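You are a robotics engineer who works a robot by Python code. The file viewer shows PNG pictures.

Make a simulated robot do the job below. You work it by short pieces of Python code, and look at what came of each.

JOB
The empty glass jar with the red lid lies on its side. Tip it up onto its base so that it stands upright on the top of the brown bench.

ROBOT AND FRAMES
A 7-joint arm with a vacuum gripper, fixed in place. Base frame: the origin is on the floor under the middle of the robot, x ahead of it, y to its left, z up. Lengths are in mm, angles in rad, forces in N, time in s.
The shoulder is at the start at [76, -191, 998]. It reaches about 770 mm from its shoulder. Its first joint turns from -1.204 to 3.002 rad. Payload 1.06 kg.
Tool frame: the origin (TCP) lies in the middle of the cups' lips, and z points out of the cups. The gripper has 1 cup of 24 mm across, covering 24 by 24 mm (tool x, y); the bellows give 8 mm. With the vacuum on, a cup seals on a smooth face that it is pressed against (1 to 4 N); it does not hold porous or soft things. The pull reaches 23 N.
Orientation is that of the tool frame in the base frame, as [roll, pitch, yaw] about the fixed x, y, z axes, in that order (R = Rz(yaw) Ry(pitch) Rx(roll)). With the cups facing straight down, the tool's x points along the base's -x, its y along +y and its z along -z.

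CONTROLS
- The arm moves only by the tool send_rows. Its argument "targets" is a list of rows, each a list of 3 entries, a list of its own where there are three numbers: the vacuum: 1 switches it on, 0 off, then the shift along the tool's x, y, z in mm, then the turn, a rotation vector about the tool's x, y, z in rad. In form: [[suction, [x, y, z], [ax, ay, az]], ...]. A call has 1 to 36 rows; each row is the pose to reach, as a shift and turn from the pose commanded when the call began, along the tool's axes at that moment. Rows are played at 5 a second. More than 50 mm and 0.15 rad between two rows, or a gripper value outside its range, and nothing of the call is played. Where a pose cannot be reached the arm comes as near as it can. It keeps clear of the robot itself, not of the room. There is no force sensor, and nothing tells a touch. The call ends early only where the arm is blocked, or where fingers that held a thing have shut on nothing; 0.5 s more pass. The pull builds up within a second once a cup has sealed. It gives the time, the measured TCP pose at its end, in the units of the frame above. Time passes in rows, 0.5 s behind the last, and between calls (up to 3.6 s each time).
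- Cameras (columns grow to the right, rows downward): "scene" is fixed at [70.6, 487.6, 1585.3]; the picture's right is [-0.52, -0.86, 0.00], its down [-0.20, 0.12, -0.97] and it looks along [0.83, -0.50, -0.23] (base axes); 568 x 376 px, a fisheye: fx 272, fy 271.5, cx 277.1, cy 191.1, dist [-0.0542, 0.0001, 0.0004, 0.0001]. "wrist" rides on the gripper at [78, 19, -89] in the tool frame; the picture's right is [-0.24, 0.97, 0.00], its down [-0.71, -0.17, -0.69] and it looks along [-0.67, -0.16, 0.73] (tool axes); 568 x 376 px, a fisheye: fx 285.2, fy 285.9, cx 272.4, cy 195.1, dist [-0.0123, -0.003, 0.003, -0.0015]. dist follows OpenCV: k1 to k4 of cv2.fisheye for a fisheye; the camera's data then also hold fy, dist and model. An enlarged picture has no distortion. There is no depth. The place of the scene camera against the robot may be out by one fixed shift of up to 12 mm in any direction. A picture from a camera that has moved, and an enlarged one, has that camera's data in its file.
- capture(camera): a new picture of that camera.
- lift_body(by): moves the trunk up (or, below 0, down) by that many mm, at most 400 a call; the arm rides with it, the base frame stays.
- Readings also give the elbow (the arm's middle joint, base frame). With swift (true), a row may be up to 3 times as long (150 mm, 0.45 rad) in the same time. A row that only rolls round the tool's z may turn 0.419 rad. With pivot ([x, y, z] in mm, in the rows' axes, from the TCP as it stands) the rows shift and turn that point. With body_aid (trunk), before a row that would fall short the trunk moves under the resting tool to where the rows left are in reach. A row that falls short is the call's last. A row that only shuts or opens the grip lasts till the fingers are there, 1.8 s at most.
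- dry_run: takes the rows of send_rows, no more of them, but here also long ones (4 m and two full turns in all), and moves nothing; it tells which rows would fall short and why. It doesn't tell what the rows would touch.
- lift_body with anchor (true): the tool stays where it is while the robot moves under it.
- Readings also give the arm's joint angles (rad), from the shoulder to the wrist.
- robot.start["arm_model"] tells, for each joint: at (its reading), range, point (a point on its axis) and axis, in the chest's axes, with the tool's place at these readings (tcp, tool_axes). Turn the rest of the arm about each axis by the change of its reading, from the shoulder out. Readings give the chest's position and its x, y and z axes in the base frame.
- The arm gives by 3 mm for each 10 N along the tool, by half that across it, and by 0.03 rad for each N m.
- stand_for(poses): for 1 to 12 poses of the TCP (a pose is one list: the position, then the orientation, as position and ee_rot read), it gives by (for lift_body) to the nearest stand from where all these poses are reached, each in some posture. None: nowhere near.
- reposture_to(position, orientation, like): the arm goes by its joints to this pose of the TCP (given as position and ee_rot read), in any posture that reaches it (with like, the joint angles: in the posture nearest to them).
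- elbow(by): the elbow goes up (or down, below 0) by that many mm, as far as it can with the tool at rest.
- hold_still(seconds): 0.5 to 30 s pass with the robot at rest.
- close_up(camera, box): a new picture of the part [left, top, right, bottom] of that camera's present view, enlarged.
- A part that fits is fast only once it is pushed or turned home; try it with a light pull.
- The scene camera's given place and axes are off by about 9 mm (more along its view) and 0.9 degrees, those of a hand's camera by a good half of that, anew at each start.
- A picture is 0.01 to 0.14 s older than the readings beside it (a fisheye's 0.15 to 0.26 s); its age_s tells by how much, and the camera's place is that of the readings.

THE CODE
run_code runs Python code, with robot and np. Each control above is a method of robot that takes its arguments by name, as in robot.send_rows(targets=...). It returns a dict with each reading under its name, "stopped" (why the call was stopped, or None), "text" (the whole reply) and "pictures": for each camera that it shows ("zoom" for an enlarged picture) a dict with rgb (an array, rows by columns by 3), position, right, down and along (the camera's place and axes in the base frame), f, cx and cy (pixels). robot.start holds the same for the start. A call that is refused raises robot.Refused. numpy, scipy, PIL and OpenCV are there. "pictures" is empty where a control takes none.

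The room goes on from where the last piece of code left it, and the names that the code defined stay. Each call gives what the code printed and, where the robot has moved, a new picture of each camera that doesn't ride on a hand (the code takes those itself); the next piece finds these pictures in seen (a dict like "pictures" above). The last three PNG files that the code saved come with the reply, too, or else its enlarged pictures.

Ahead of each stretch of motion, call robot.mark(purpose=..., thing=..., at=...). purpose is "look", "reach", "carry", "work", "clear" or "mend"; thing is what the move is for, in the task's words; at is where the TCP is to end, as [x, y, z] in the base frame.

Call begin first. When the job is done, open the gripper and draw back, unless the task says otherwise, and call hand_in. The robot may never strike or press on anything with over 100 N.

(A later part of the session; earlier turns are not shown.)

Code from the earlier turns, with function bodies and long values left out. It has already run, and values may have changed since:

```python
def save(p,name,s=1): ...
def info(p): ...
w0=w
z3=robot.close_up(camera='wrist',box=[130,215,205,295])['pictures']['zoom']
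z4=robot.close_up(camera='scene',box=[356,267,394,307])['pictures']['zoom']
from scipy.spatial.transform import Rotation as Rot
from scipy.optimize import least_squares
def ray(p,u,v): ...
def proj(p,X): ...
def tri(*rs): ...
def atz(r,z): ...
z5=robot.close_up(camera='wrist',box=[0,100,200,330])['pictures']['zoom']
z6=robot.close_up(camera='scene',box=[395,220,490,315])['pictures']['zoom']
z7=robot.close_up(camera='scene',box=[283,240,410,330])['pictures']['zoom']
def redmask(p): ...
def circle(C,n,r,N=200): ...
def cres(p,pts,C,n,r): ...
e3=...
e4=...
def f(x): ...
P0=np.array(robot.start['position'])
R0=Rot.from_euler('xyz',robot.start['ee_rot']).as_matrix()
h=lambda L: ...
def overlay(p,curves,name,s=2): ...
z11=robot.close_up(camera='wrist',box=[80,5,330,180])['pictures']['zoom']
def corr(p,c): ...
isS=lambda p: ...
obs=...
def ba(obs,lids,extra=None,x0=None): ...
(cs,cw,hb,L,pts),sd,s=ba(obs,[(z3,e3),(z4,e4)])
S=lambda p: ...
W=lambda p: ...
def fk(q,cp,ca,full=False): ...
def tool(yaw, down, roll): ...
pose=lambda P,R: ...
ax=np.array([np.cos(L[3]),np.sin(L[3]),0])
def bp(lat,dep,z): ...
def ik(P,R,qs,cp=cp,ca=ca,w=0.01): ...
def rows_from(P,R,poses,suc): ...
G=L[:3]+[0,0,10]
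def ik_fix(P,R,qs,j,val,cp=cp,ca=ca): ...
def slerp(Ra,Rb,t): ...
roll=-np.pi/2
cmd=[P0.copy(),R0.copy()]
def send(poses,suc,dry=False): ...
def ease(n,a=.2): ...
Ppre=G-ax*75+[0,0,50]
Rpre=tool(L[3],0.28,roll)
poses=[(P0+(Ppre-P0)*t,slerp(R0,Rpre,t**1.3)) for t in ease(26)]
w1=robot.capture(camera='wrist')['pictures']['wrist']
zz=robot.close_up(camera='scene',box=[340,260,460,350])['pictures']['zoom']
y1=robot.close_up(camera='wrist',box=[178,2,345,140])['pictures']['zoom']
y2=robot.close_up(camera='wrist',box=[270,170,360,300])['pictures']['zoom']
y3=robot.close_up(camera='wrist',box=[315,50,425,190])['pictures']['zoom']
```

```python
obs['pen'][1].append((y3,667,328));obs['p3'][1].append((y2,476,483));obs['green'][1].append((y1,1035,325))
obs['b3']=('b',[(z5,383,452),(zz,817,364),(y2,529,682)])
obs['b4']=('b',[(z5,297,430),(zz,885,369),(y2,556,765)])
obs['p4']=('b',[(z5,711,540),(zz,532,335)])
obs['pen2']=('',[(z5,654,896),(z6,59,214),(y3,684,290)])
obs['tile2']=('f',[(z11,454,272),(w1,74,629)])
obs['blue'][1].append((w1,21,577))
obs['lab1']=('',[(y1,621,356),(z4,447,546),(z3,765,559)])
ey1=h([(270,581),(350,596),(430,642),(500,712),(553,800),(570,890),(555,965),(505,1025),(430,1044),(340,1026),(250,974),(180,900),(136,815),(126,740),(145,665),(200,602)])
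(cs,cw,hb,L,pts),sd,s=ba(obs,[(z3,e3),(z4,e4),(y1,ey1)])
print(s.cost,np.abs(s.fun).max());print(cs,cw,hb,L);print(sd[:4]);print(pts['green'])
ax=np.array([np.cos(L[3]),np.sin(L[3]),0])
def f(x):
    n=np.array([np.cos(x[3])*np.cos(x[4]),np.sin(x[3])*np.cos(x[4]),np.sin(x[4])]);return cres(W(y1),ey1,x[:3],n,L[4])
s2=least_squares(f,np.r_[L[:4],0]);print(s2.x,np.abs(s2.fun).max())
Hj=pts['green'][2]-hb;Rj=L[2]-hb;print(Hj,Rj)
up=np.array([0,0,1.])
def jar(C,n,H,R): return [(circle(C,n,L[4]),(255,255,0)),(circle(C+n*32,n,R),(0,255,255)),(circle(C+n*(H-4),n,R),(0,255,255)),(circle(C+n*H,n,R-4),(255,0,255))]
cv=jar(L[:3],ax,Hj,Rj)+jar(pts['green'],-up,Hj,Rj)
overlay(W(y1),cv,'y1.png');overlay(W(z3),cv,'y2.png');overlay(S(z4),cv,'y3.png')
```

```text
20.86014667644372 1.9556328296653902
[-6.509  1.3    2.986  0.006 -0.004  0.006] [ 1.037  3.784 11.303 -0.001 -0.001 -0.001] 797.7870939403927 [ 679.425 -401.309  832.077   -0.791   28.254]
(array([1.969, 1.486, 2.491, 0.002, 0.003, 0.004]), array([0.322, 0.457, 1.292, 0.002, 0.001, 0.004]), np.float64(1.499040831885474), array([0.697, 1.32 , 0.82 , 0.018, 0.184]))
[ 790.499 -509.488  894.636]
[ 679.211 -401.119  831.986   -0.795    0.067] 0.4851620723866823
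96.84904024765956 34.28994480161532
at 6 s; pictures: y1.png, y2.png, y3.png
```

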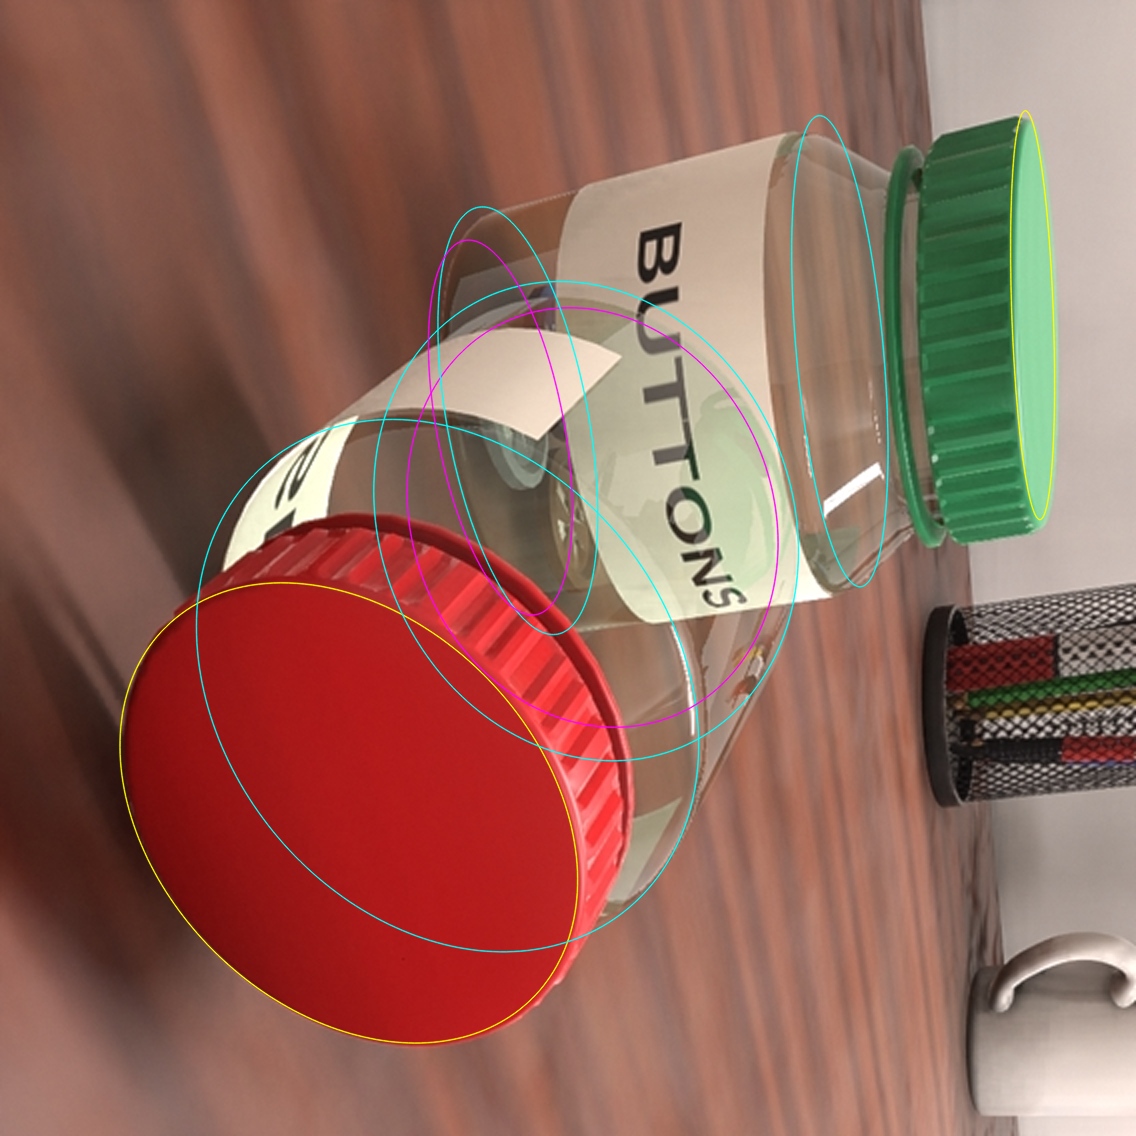

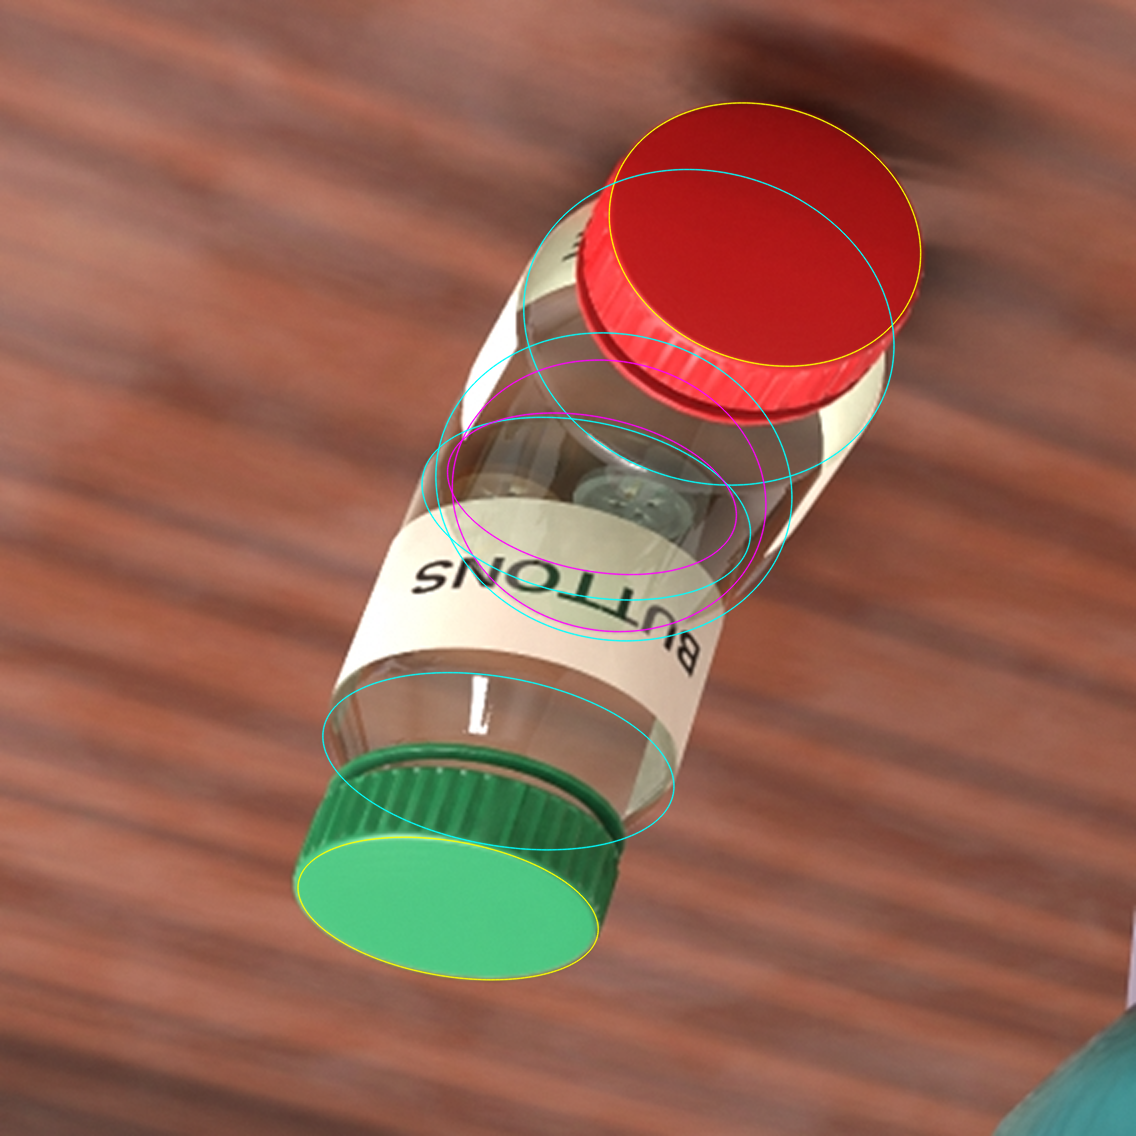

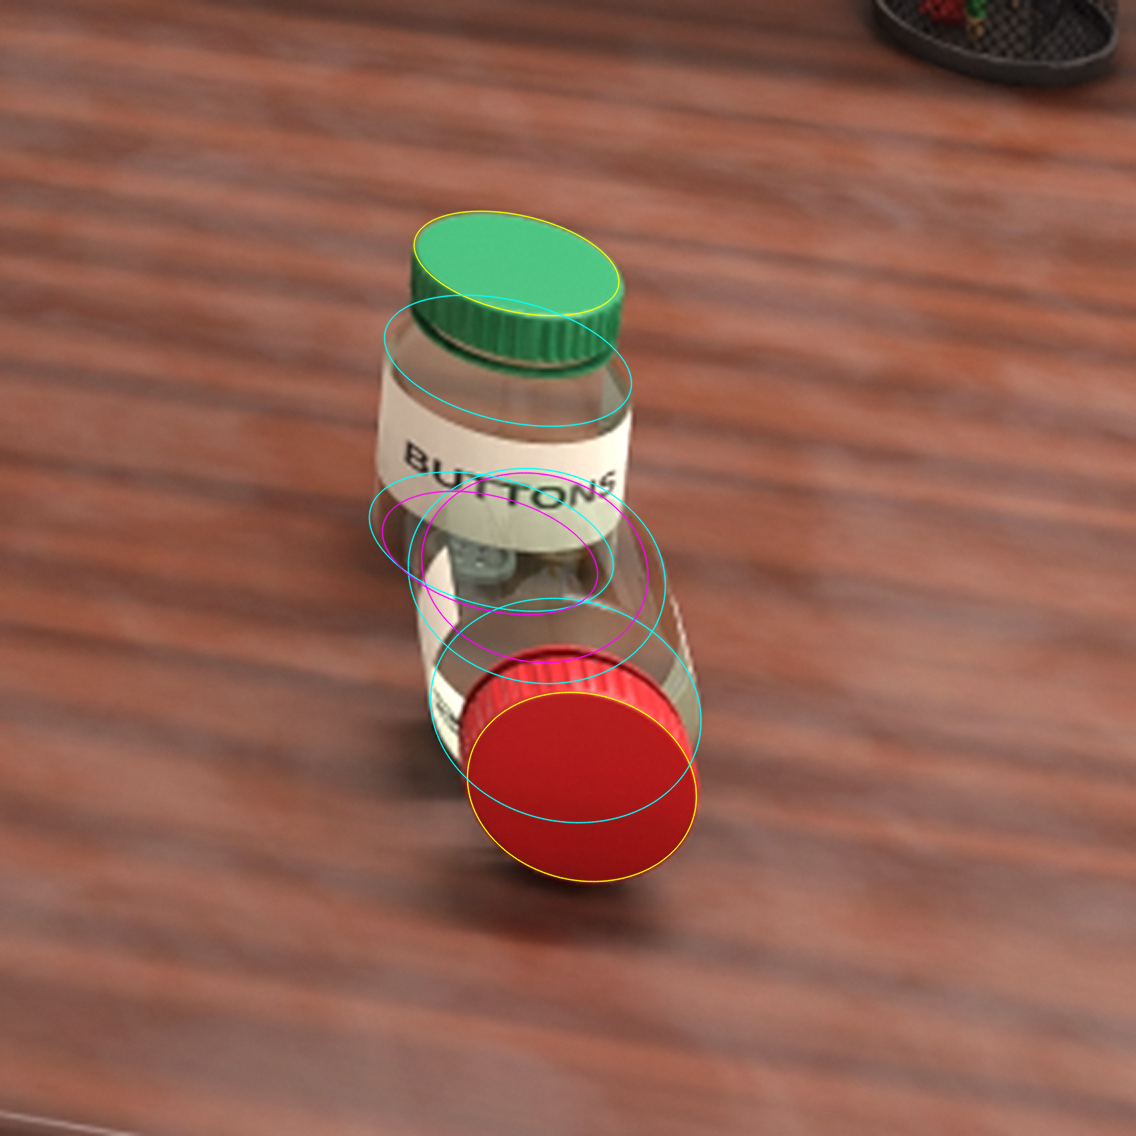

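```python
A=atz(ray(S(z7),0,703/2),798);B=atz(ray(S(z7),1135/2,897/2),798);e=(B-A)/np.linalg.norm(B-A);nb=np.array([-e[1],e[0],0]);lat0=(L[:3]-A)@e
print('lid from edge',(L[:3]-A)@nb,nb)
L0=L.copy();green0=pts['green'].copy();yaw=-0.795;ax=np.array([np.cos(yaw),np.sin(yaw),0])
G=L[:3]+[0,0,9];Rg=tool(yaw,0.035,roll)
Pa=G-ax*14
poses=[]
for t in ease(8,.25):
    b=(1-t)**2*Ppre+2*t*(1-t)*(G-ax*42+[0,0,3])+t*t*Pa
    poses.append((b,slerp(Rpre,Rg,t)))
poses+=[(G+ax*d,Rg) for d in(-8,-2,3,7)]
robot.mark(purpose='reach',thing='empty glass jar with the red lid',at=[float(v) for v in poses[-1][0]])
r2=send(poses,[0]*6+[1]*6)
w2=robot.capture(camera='wrist')['pictures']['wrist'];save(w2,'w2.png',2)
y4=robot.close_up(camera='wrist',box=[150,50,370,270])['pictures']['zoom'];overlay(W(y4),jar(L[:3],ax,96,34),'y4.png')
zz2=robot.close_up(camera='scene',box=[345,265,415,335])['pictures']['zoom'];overlay(S(zz2),jar(L[:3],ax,96,34)[:1]+jar(green0,-up,96,34)[:1],'s2.png')
```

```text
lid from edge 113.7221621404899 [ 0.704 -0.711  0.   ]
max step 15.3 0.038326696574676446
every row is in reach
time: 8.8
position: [684.3, -405.6, 842.4]
ee_rot: [1.599, 0.001, 0.778]
joint angles: [2.32, 0.576, -2.288, 1.171, -2.869, 1.262, 0.52]
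elbow: [343.1, -337.4, 1023.6]
joints allow a turn about the tool's z of: [2.443, -3.665]
trunk travel left (down, up): [-291.0, 202.0]
chest position: [59.0, 2.6, 1008.4]
chest axes: [[0.8347, -0.0002, -0.5508], [0.0, 1.0, -0.0004], [0.5508, 0.0004, 0.8347]]
off [-0.027  0.706  1.323] [-0.006 -0.004  0.002]
at 9 s; pictures: scene, w2.png, y4.png, s2.png
```

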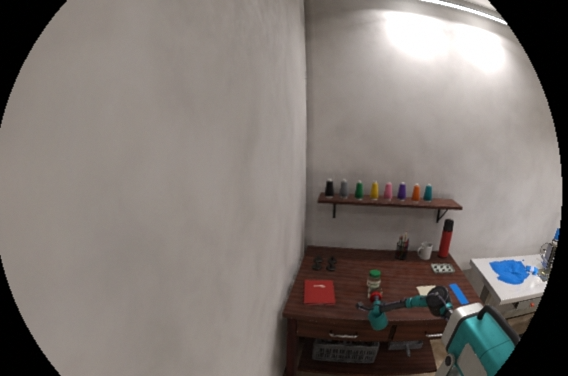

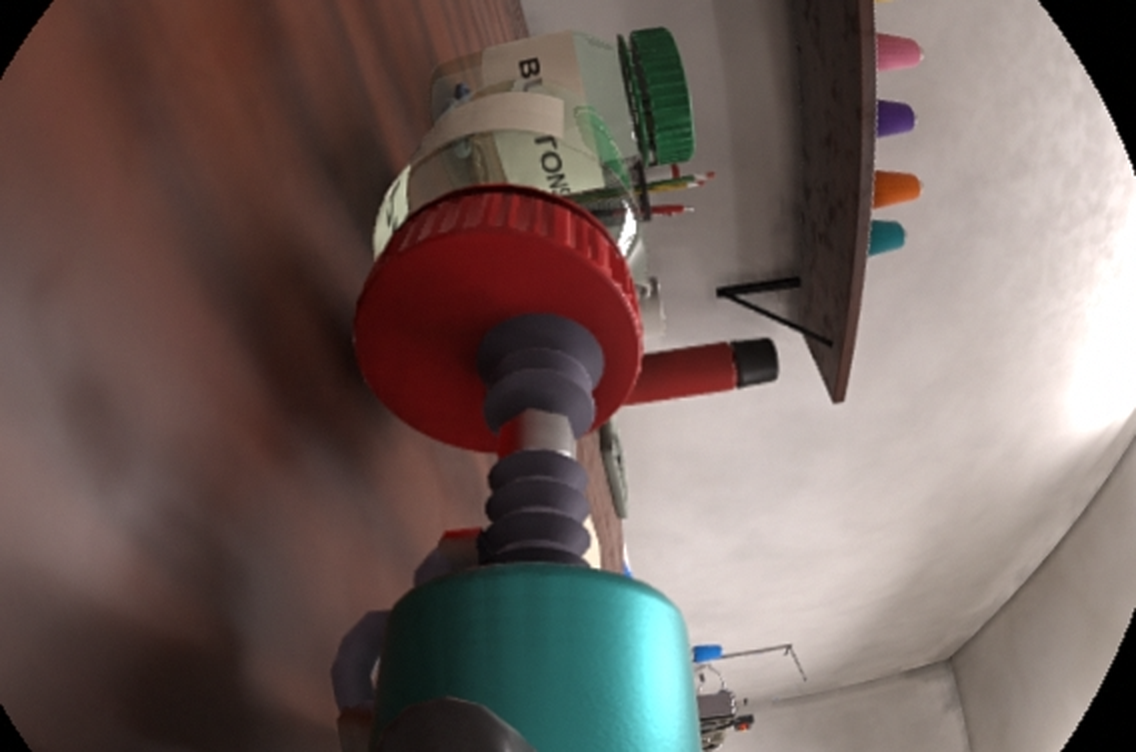

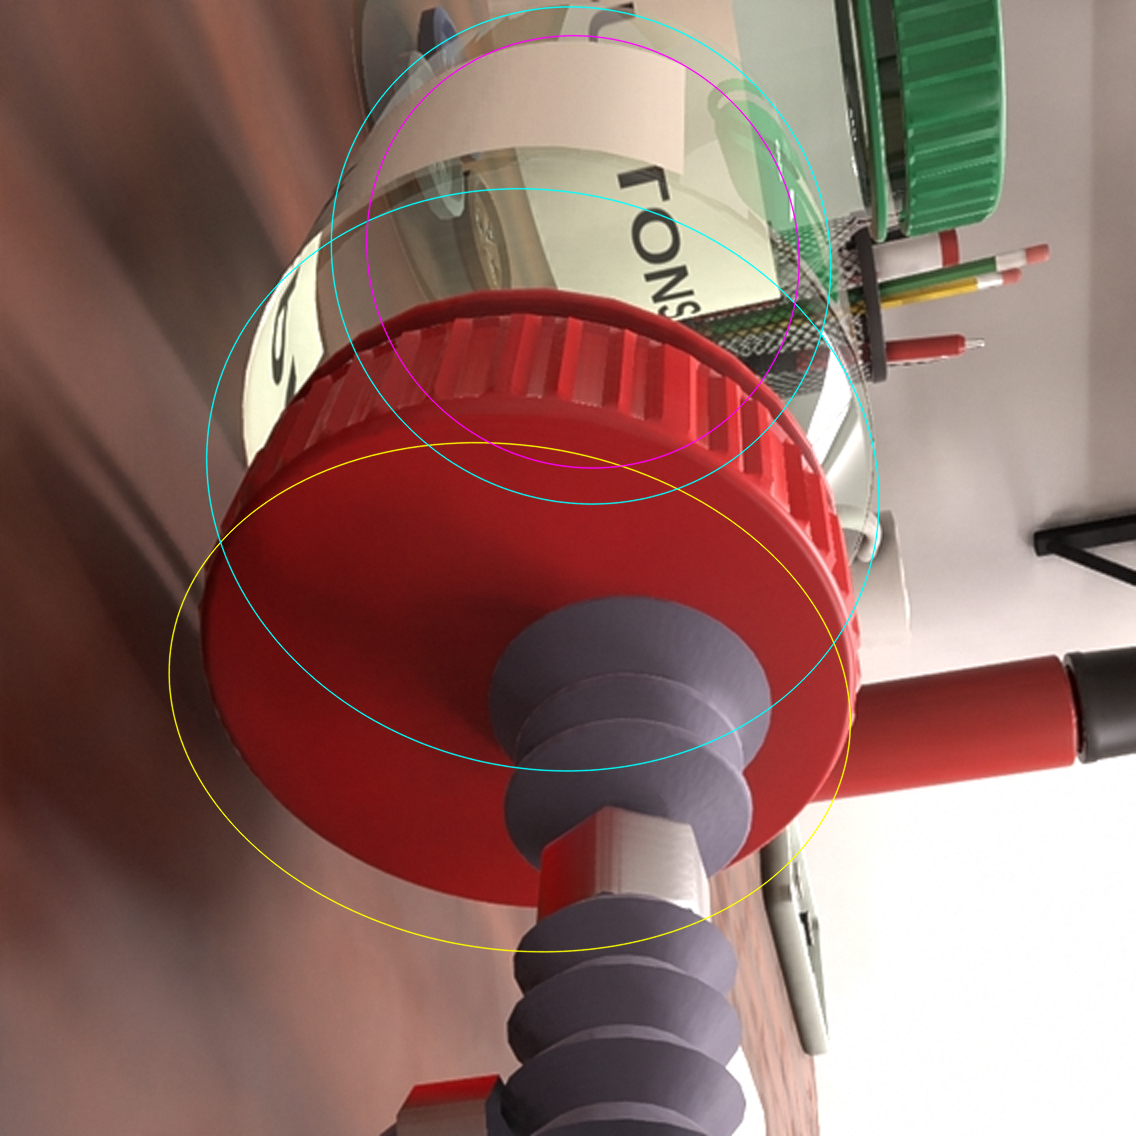

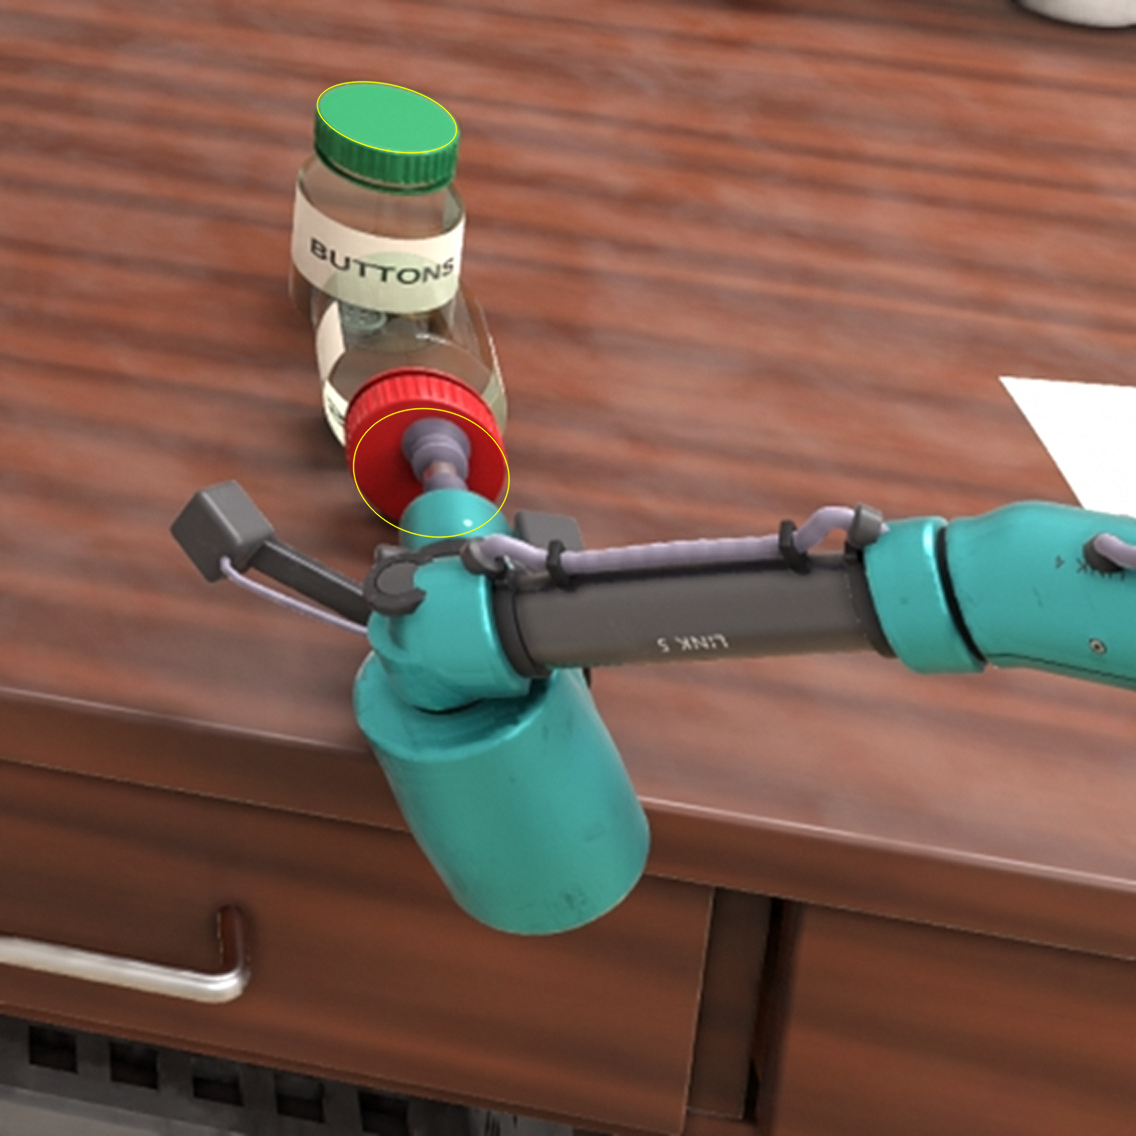

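```python
print({k:v for k,v in r2.items() if k not in('pictures','text')})
y5=robot.close_up(camera='wrist',box=[195,145,345,300])['pictures']['zoom'];save(y5,'y5.png',2)
y6=robot.close_up(camera='wrist',box=[165,80,335,240])['pictures']['zoom'];save(y6,'y6.png',2)
zz3=robot.close_up(camera='scene',box=[360,280,395,315])['pictures']['zoom'];save(zz3,'s3.png',2)
```

```text
{'stopped': None, 'time': 8.8, 'position': [684.3, -405.6, 842.4], 'ee_rot': [1.599, 0.001, 0.778], 'joint angles': [2.32, 0.576, -2.288, 1.171, -2.869, 1.262, 0.52], 'elbow': [343.1, -337.4, 1023.6], "joints allow a turn about the tool's z of": [2.443, -3.665], 'trunk travel left (down, up)': [-291.0, 202.0], 'chest position': [59.0, 2.6, 1008.4], 'chest axes': [[0.8347, -0.0002, -0.5508], [0.0, 1.0, -0.0004], [0.5508, 0.0004, 0.8347]]}
at 9 s; pictures: y5.png, y6.png, s3.png
```

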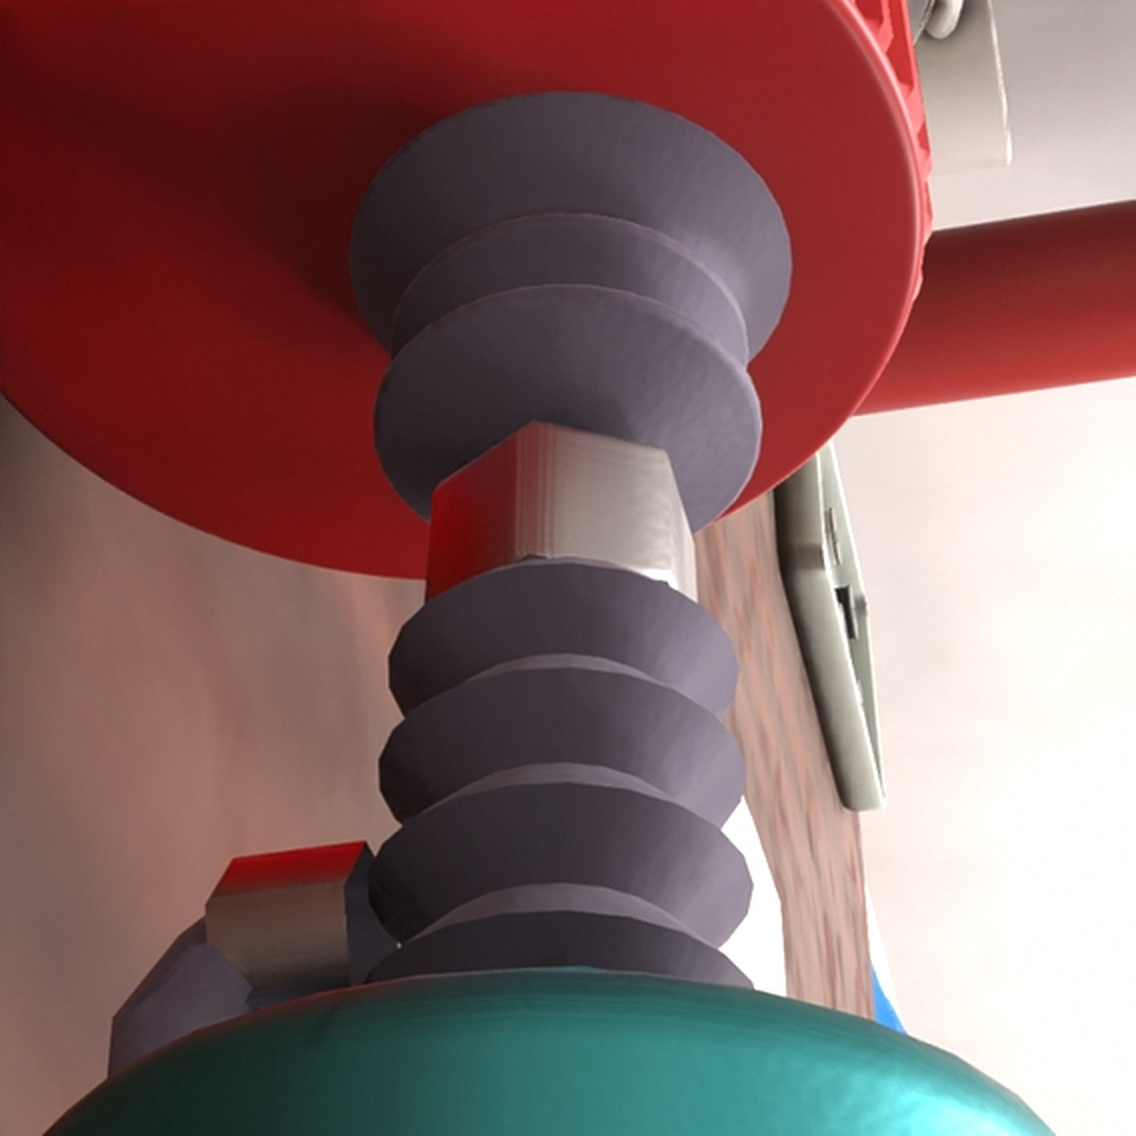

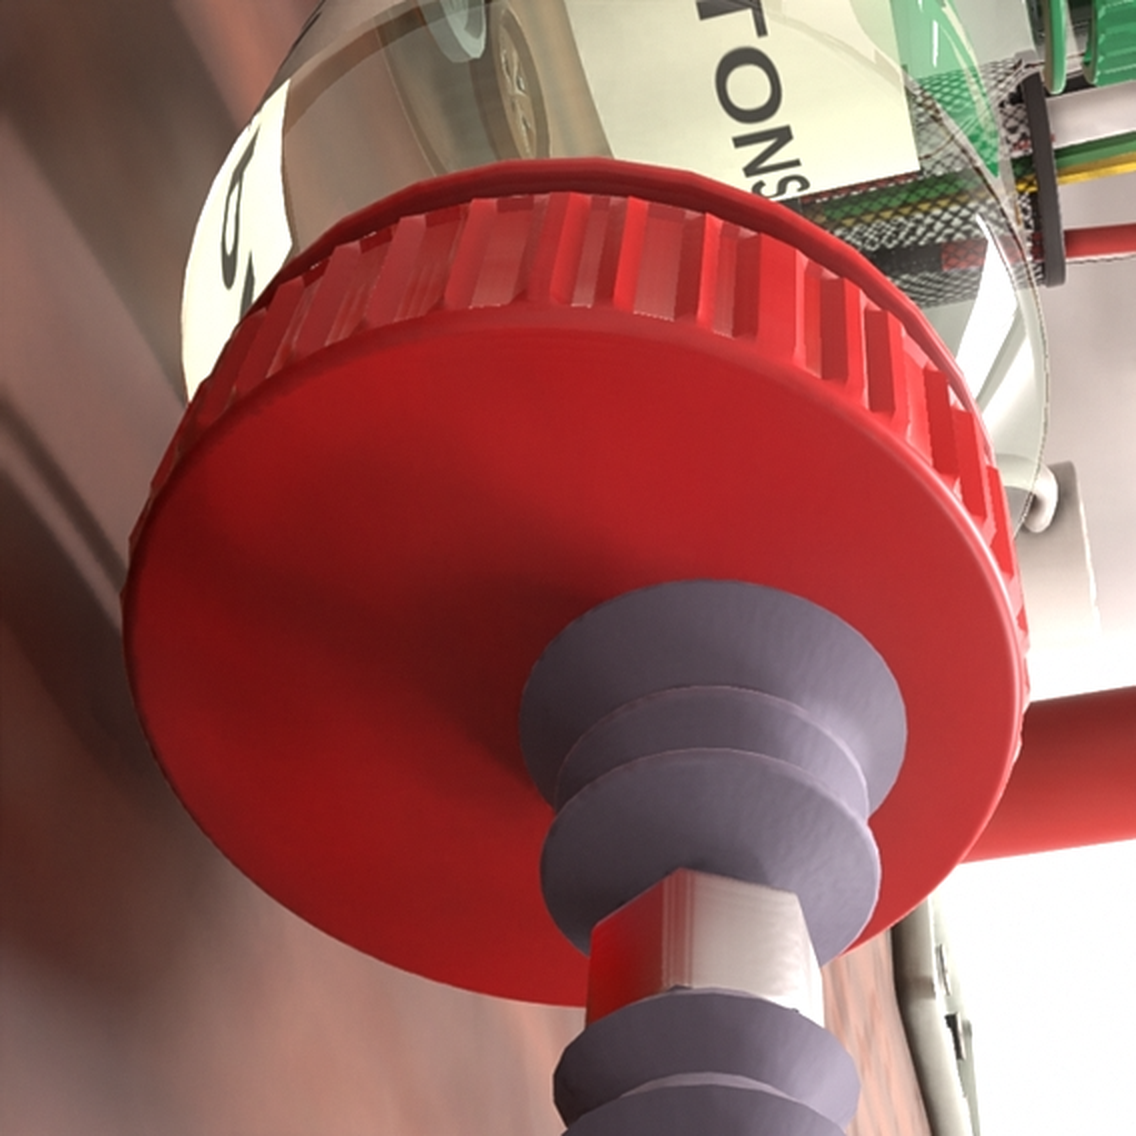

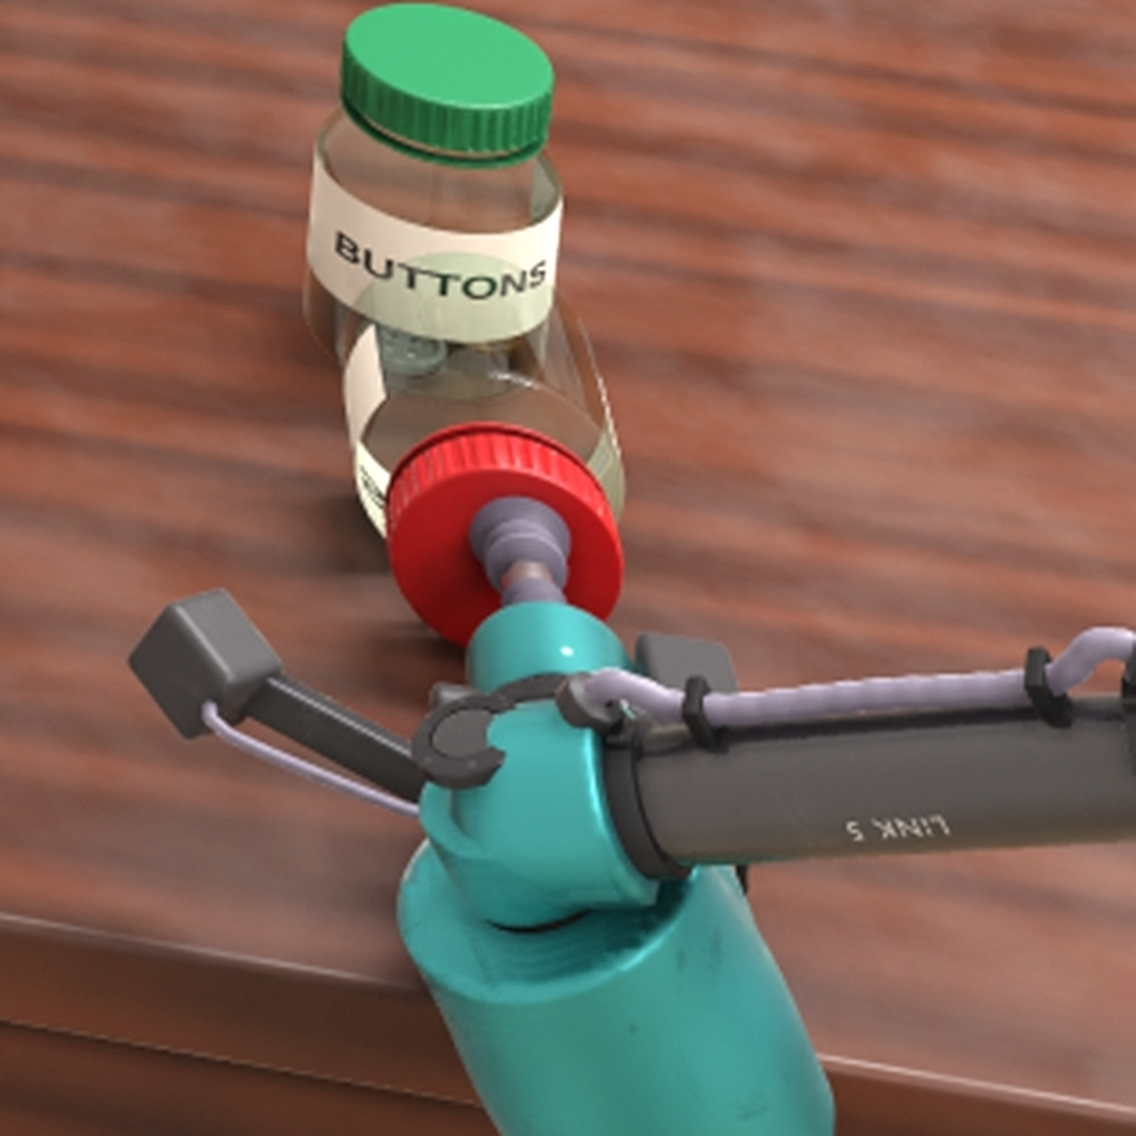

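```python
Pg=cmd[0].copy();dep_g=(Pg-A)@nb;lat_g=(Pg-A)@e-lat0;print(dep_g,lat_g)
Hj,off,rc=96.,43.,4.
def tcpz(th): return 798+rc+(Hj-rc)*np.sin(th)+(off-rc)*np.cos(th)
def sm(x): x=np.clip(x,0,1);return x*x*(3-2*x)
def tip(th,lat=0,lift=0):
    u=th/(np.pi/2)
    return (bp(lat_g+lat,dep_g+(82-dep_g)*u,tcpz(th)+lift),tool(yaw,th+0.035*(1-u),roll))
poses=[tip(t) for t in(0.025,0.07,0.125,0.175,0.2)]
robot.mark(purpose='work',thing='empty glass jar with the red lid: tip it up',at=[float(v) for v in poses[-1][0]])
r3=send(poses,1)
w3=robot.capture(camera='wrist')['pictures']['wrist'];save(w3,'w3.png',2)
y7=robot.close_up(camera='wrist',box=[165,80,335,240])['pictures']['zoom'];save(y7,'y7.png',2)
zz4=robot.close_up(camera='scene',box=[345,265,415,335])['pictures']['zoom'];save(zz4,'s4.png',2)
```

```text
120.7220835032852 0.033180034389317825
max step 5.0 0.053774506938192364
every row is in reach
time: 10.7
position: [679.4, -403.6, 858.8]
ee_rot: [1.796, 0.002, 0.774]
joint angles: [2.417, 0.644, -2.234, 1.211, -2.653, 1.164, 0.318]
elbow: [324.7, -355.7, 1046.8]
joints allow a turn about the tool's z of: [2.793, -3.491]
trunk travel left (down, up): [-291.0, 202.0]
chest position: [59.6, 2.1, 1008.3]
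chest axes: [[0.8343, 0.0001, -0.5513], [0.0, 1.0, 0.0001], [0.5513, 0.0, 0.8343]]
off [-1.458 -0.797  0.3  ] [-0.005 -0.002 -0.002]
at 11 s; pictures: scene, w3.png, y7.png, s4.png
```

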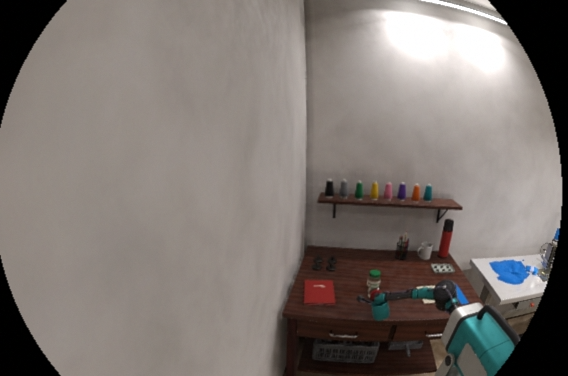

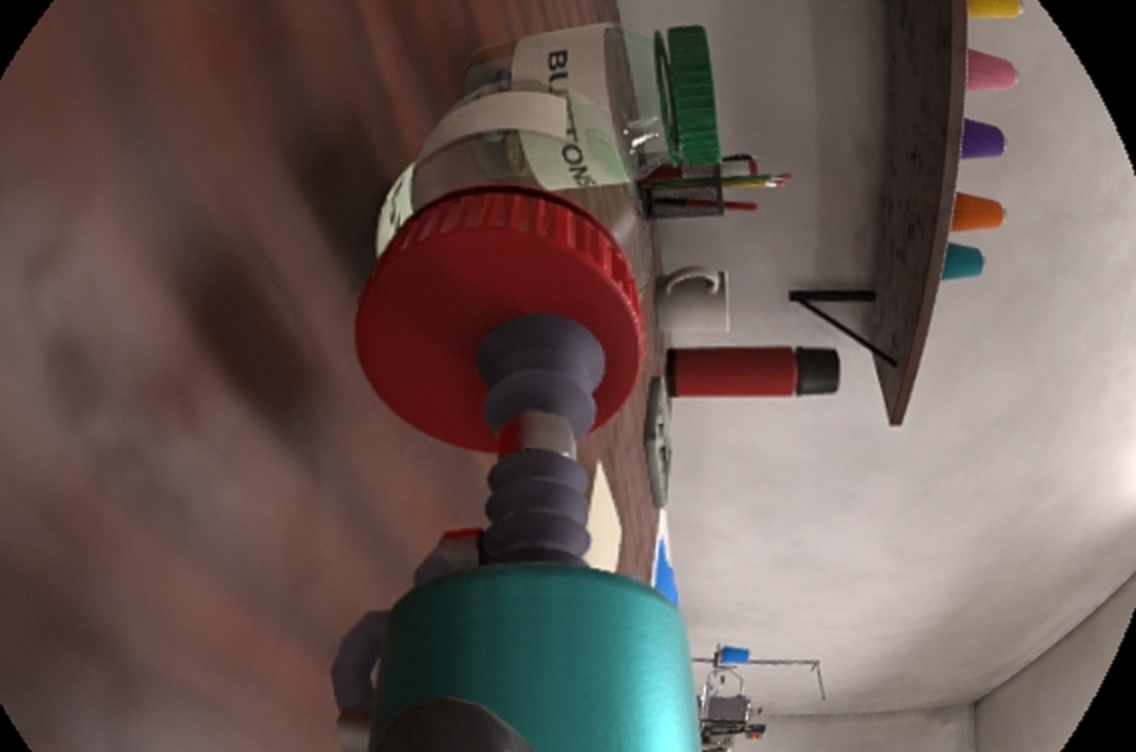

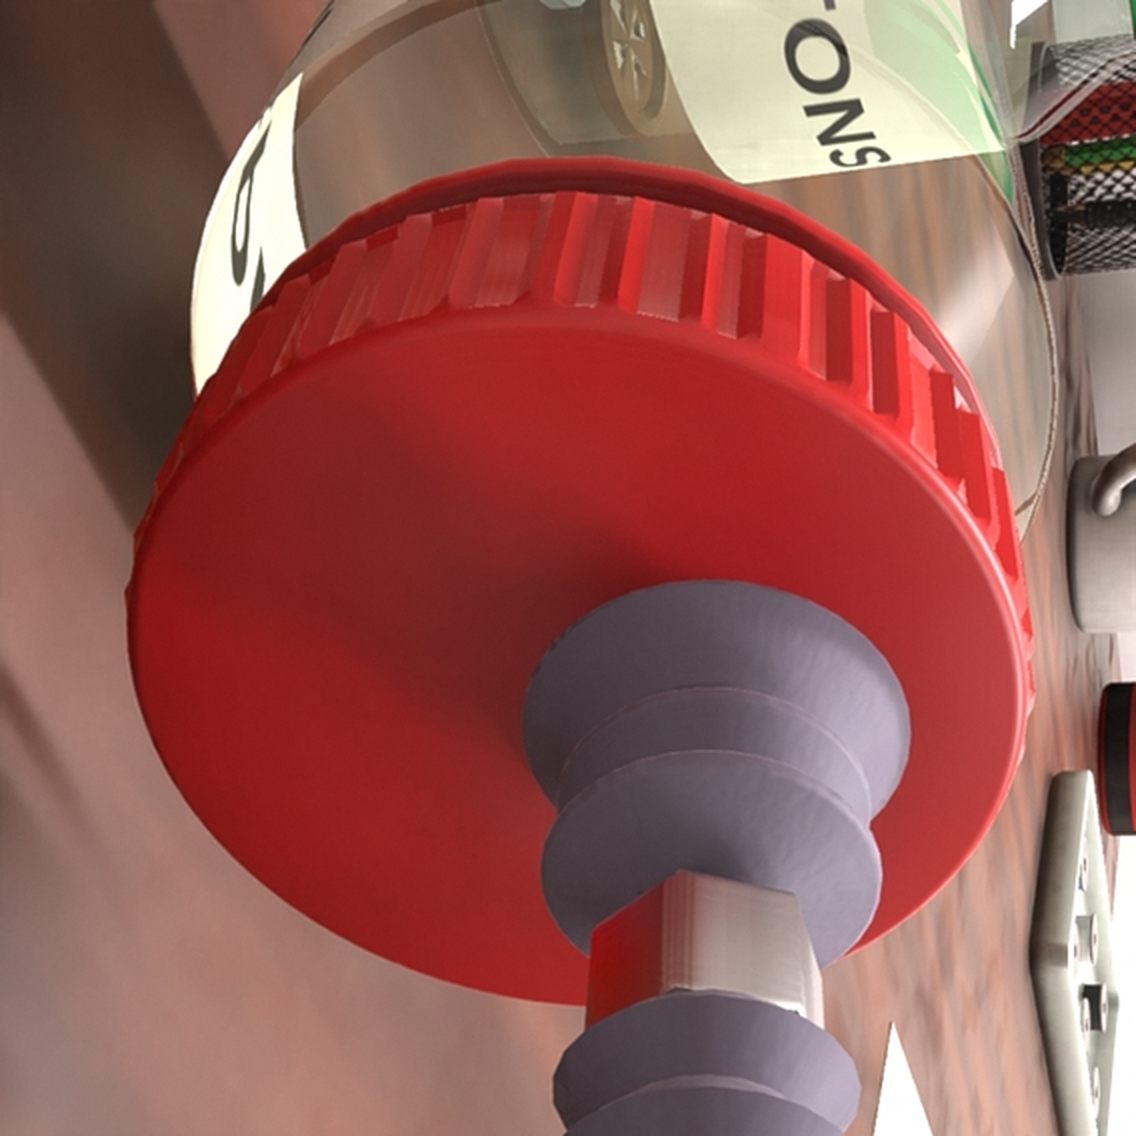

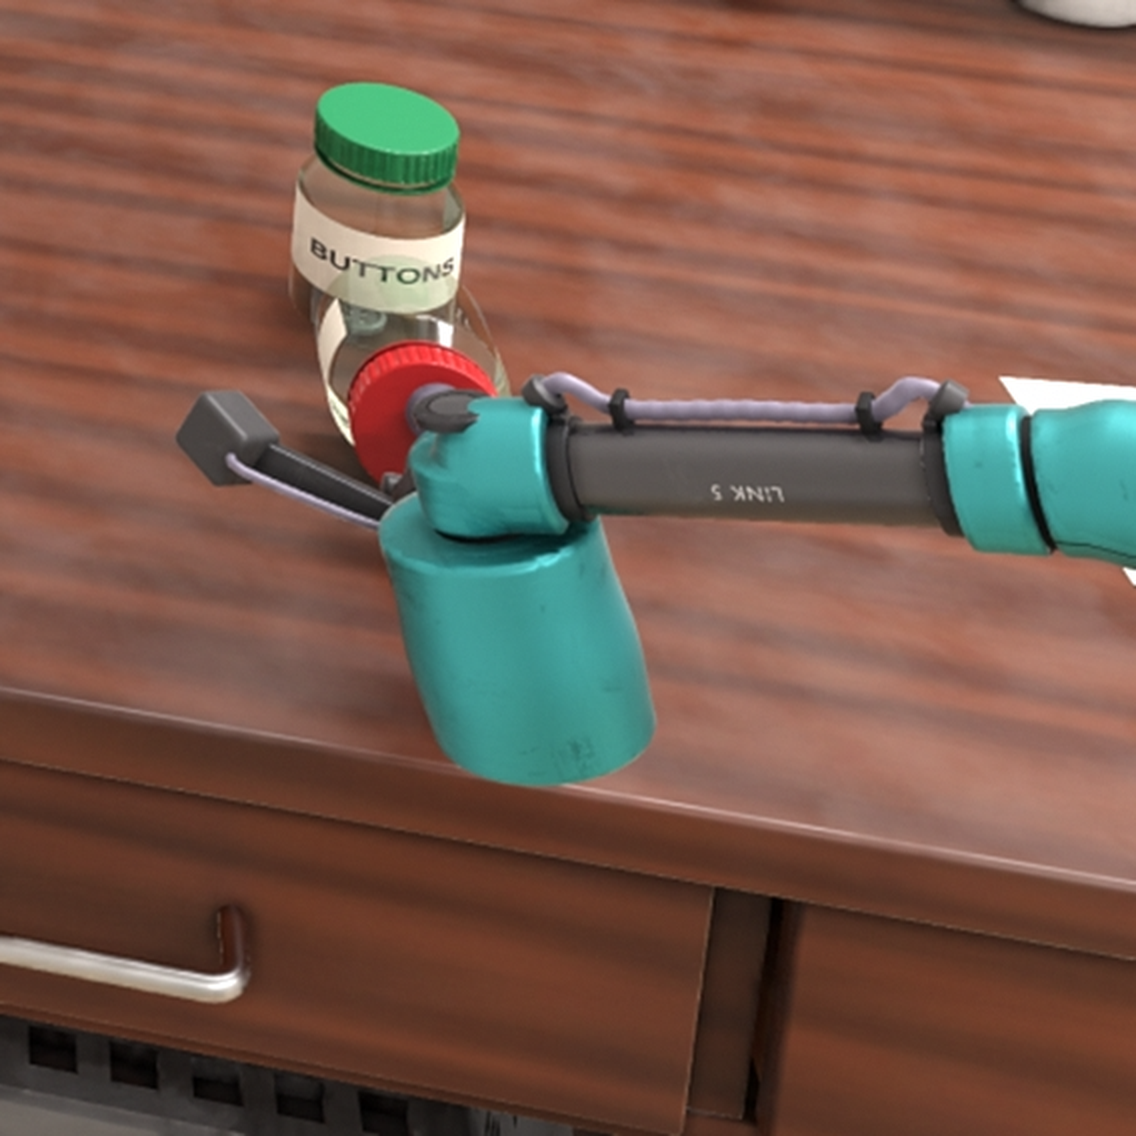

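```python
DEP,LAT=88,205
th0=0.2;dep0=(cmd[0]-A)@nb
def path(t):
    # t 0..1
    a=min(1,t/0.92);th=th0+(np.pi/2-th0)*(1-(1-a)**1.7)
    u=th/(np.pi/2)
    lat=LAT*sm((t-0.27)/0.68)
    lift=1.5*sm(t/0.1)+6*sm((t-0.2)/0.15)
    dep=dep0+(DEP-dep0)*(th-th0)/(np.pi/2-th0)
    return bp(lat,dep,tcpz(th)+lift),tool(yaw,th+0.035*(1-u),roll),th,lat,dep
pl=[path(t) for t in ease(27,.1)[:-2]]
poses=[(p[0],p[1]) for p in pl]
Rf=tool(yaw,np.pi/2,roll);Pf=bp(LAT,DEP,892)
poses+=[(Pf+[0,0,d],Rf) for d in(6.5,4,2,0)]
for p in pl: print(round(p[2],2),round(p[3]),round(p[4]),p[0],'far edge',round(p[4]+96*np.cos(p[2])+25*np.sin(p[2])),'reach',np.linalg.norm(p[0]-183*p[1][:,2]-[76,-189,998]).round())
ret=[(Pf+[0,0,z]-nb*b,tool(yaw,np.pi/2-a,roll)) for z,b,a in[(6,0,0),(14,1,.03),(28,8,.1),(45,25,.18),(62,50,.25),(75,75,.3),(80,88,.32)]]
send(poses+ret,1,dry=True)
print('paper corner',(pts['p2']-A)@e-lat0,(pts['p2']-A)@nb,(pts['p4']-A)@e-lat0,(pts['p4']-A)@nb)
```

```text
0.23 0 115 [ 680.469 -402.364  860.913] far edge 214 reach 497.0
0.29 0 114 [ 679.535 -401.42   866.497] far edge 213 reach 496.0
0.39 0 112 [ 678.147 -400.019  874.479] far edge 210 reach 496.0
0.49 0 110 [ 676.805 -398.664  880.94 ] far edge 207 reach 499.0
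0.58 0 108 [ 675.509 -397.355  886.349] far edge 202 reach 504.0
0.66 0 106 [ 674.26  -396.094  890.916] far edge 197 reach 510.0
0.75 0 105 [ 673.059 -394.882  895.672] far edge 192 reach 518.0
0.83 0 103 [ 671.832 -393.792  900.916] far edge 186 reach 526.0
0.91 3 101 [ 668.632 -394.756  905.319] far edge 180 reach 533.0
0.98 10 100 [ 662.87  -398.356  907.632] far edge 174 reach 539.0
1.05 19 99 [ 654.91  -404.238  908.712] far edge 168 reach 543.0
1.12 32 97 [ 645.112 -412.044  909.284] far edge 162 reach 546.0
1.18 47 96 [ 633.839 -421.42   909.42 ] far edge 156 reach 548.0
1.24 63 95 [ 621.453 -432.008  909.191] far edge 150 reach 550.0
1.29 80 94 [ 608.317 -443.453  908.668] far edge 144 reach 551.0
1.34 98 93 [ 594.794 -455.4    907.918] far edge 139 reach 552.0
1.39 116 92 [ 581.246 -467.493  907.011] far edge 134 reach 553.0
1.43 134 91 [ 568.037 -479.377  906.01 ] far edge 129 reach 555.0
1.47 151 90 [ 555.531 -490.699  904.978] far edge 125 reach 556.0
1.5 166 89 [ 544.092 -501.104  903.975] far edge 121 reach 558.0
1.53 180 89 [ 534.087 -510.241  903.06 ] far edge 118 reach 559.0
1.55 191 88 [ 525.883 -517.758  902.292] far edge 115 reach 560.0
1.56 199 88 [ 519.853 -523.311  901.738] far edge 114 reach 561.0
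1.57 204 88 [ 516.386 -526.57   901.5  ] far edge 113 reach 562.0
1.57 205 88 [ 515.665 -527.283  901.5  ] far edge 113 reach 561.0
max step 30.2 0.09510441786857264
every row is in reach
paper corner 264.2166371520158 127.06475432875713 252.56320144535664 286.1220890298119
at 11 s; pictures: scene
```

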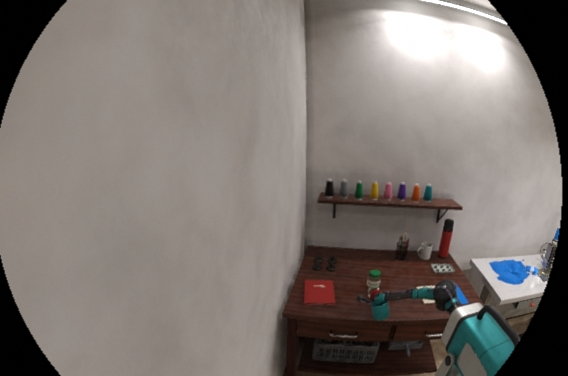

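```python
robot.mark(purpose='carry',thing='empty glass jar with the red lid: up onto its base on the brown bench',at=[float(v) for v in Pf])
r4=send(poses,1)
w4=robot.capture(camera='wrist')['pictures']['wrist'];save(w4,'w4.png',2)
y8=robot.close_up(camera='wrist',box=[165,80,335,240])['pictures']['zoom'];save(y8,'y8.png',2)
c=proj(S(robot.start['pictures']['scene']),Pf-[0,0,35])[0];print(c)
zz5=robot.close_up(camera='scene',box=[int(c[0]-28),int(c[1]-28),int(c[0]+28),int(c[1]+28)])['pictures']['zoom'];overlay(S(zz5),jar(bp(LAT,DEP-10,894),-up,96,34),'s5.png')
```

```text
max step 18.2 0.09510441786857264
every row is in reach
time: 16.7
position: [514.8, -525.9, 897.7]
ee_rot: [3.134, -0.004, 0.774]
joint angles: [2.454, 1.018, -1.841, 0.581, -1.473, 1.684, -1.227]
elbow: [253.3, -438.5, 1046.1]
joints allow a turn about the tool's z of: [4.189, -1.745]
trunk travel left (down, up): [-291.0, 202.0]
chest position: [59.2, 2.4, 1008.4]
chest axes: [[0.8346, -0.0001, -0.5509], [0.0, 1.0, -0.0002], [0.5509, 0.0001, 0.8346]]
off [-0.865  1.383  5.7  ] [-0.003 -0.008 -0.002]
[417.876 298.383]
at 17 s; pictures: scene, w4.png, y8.png, s5.png
```

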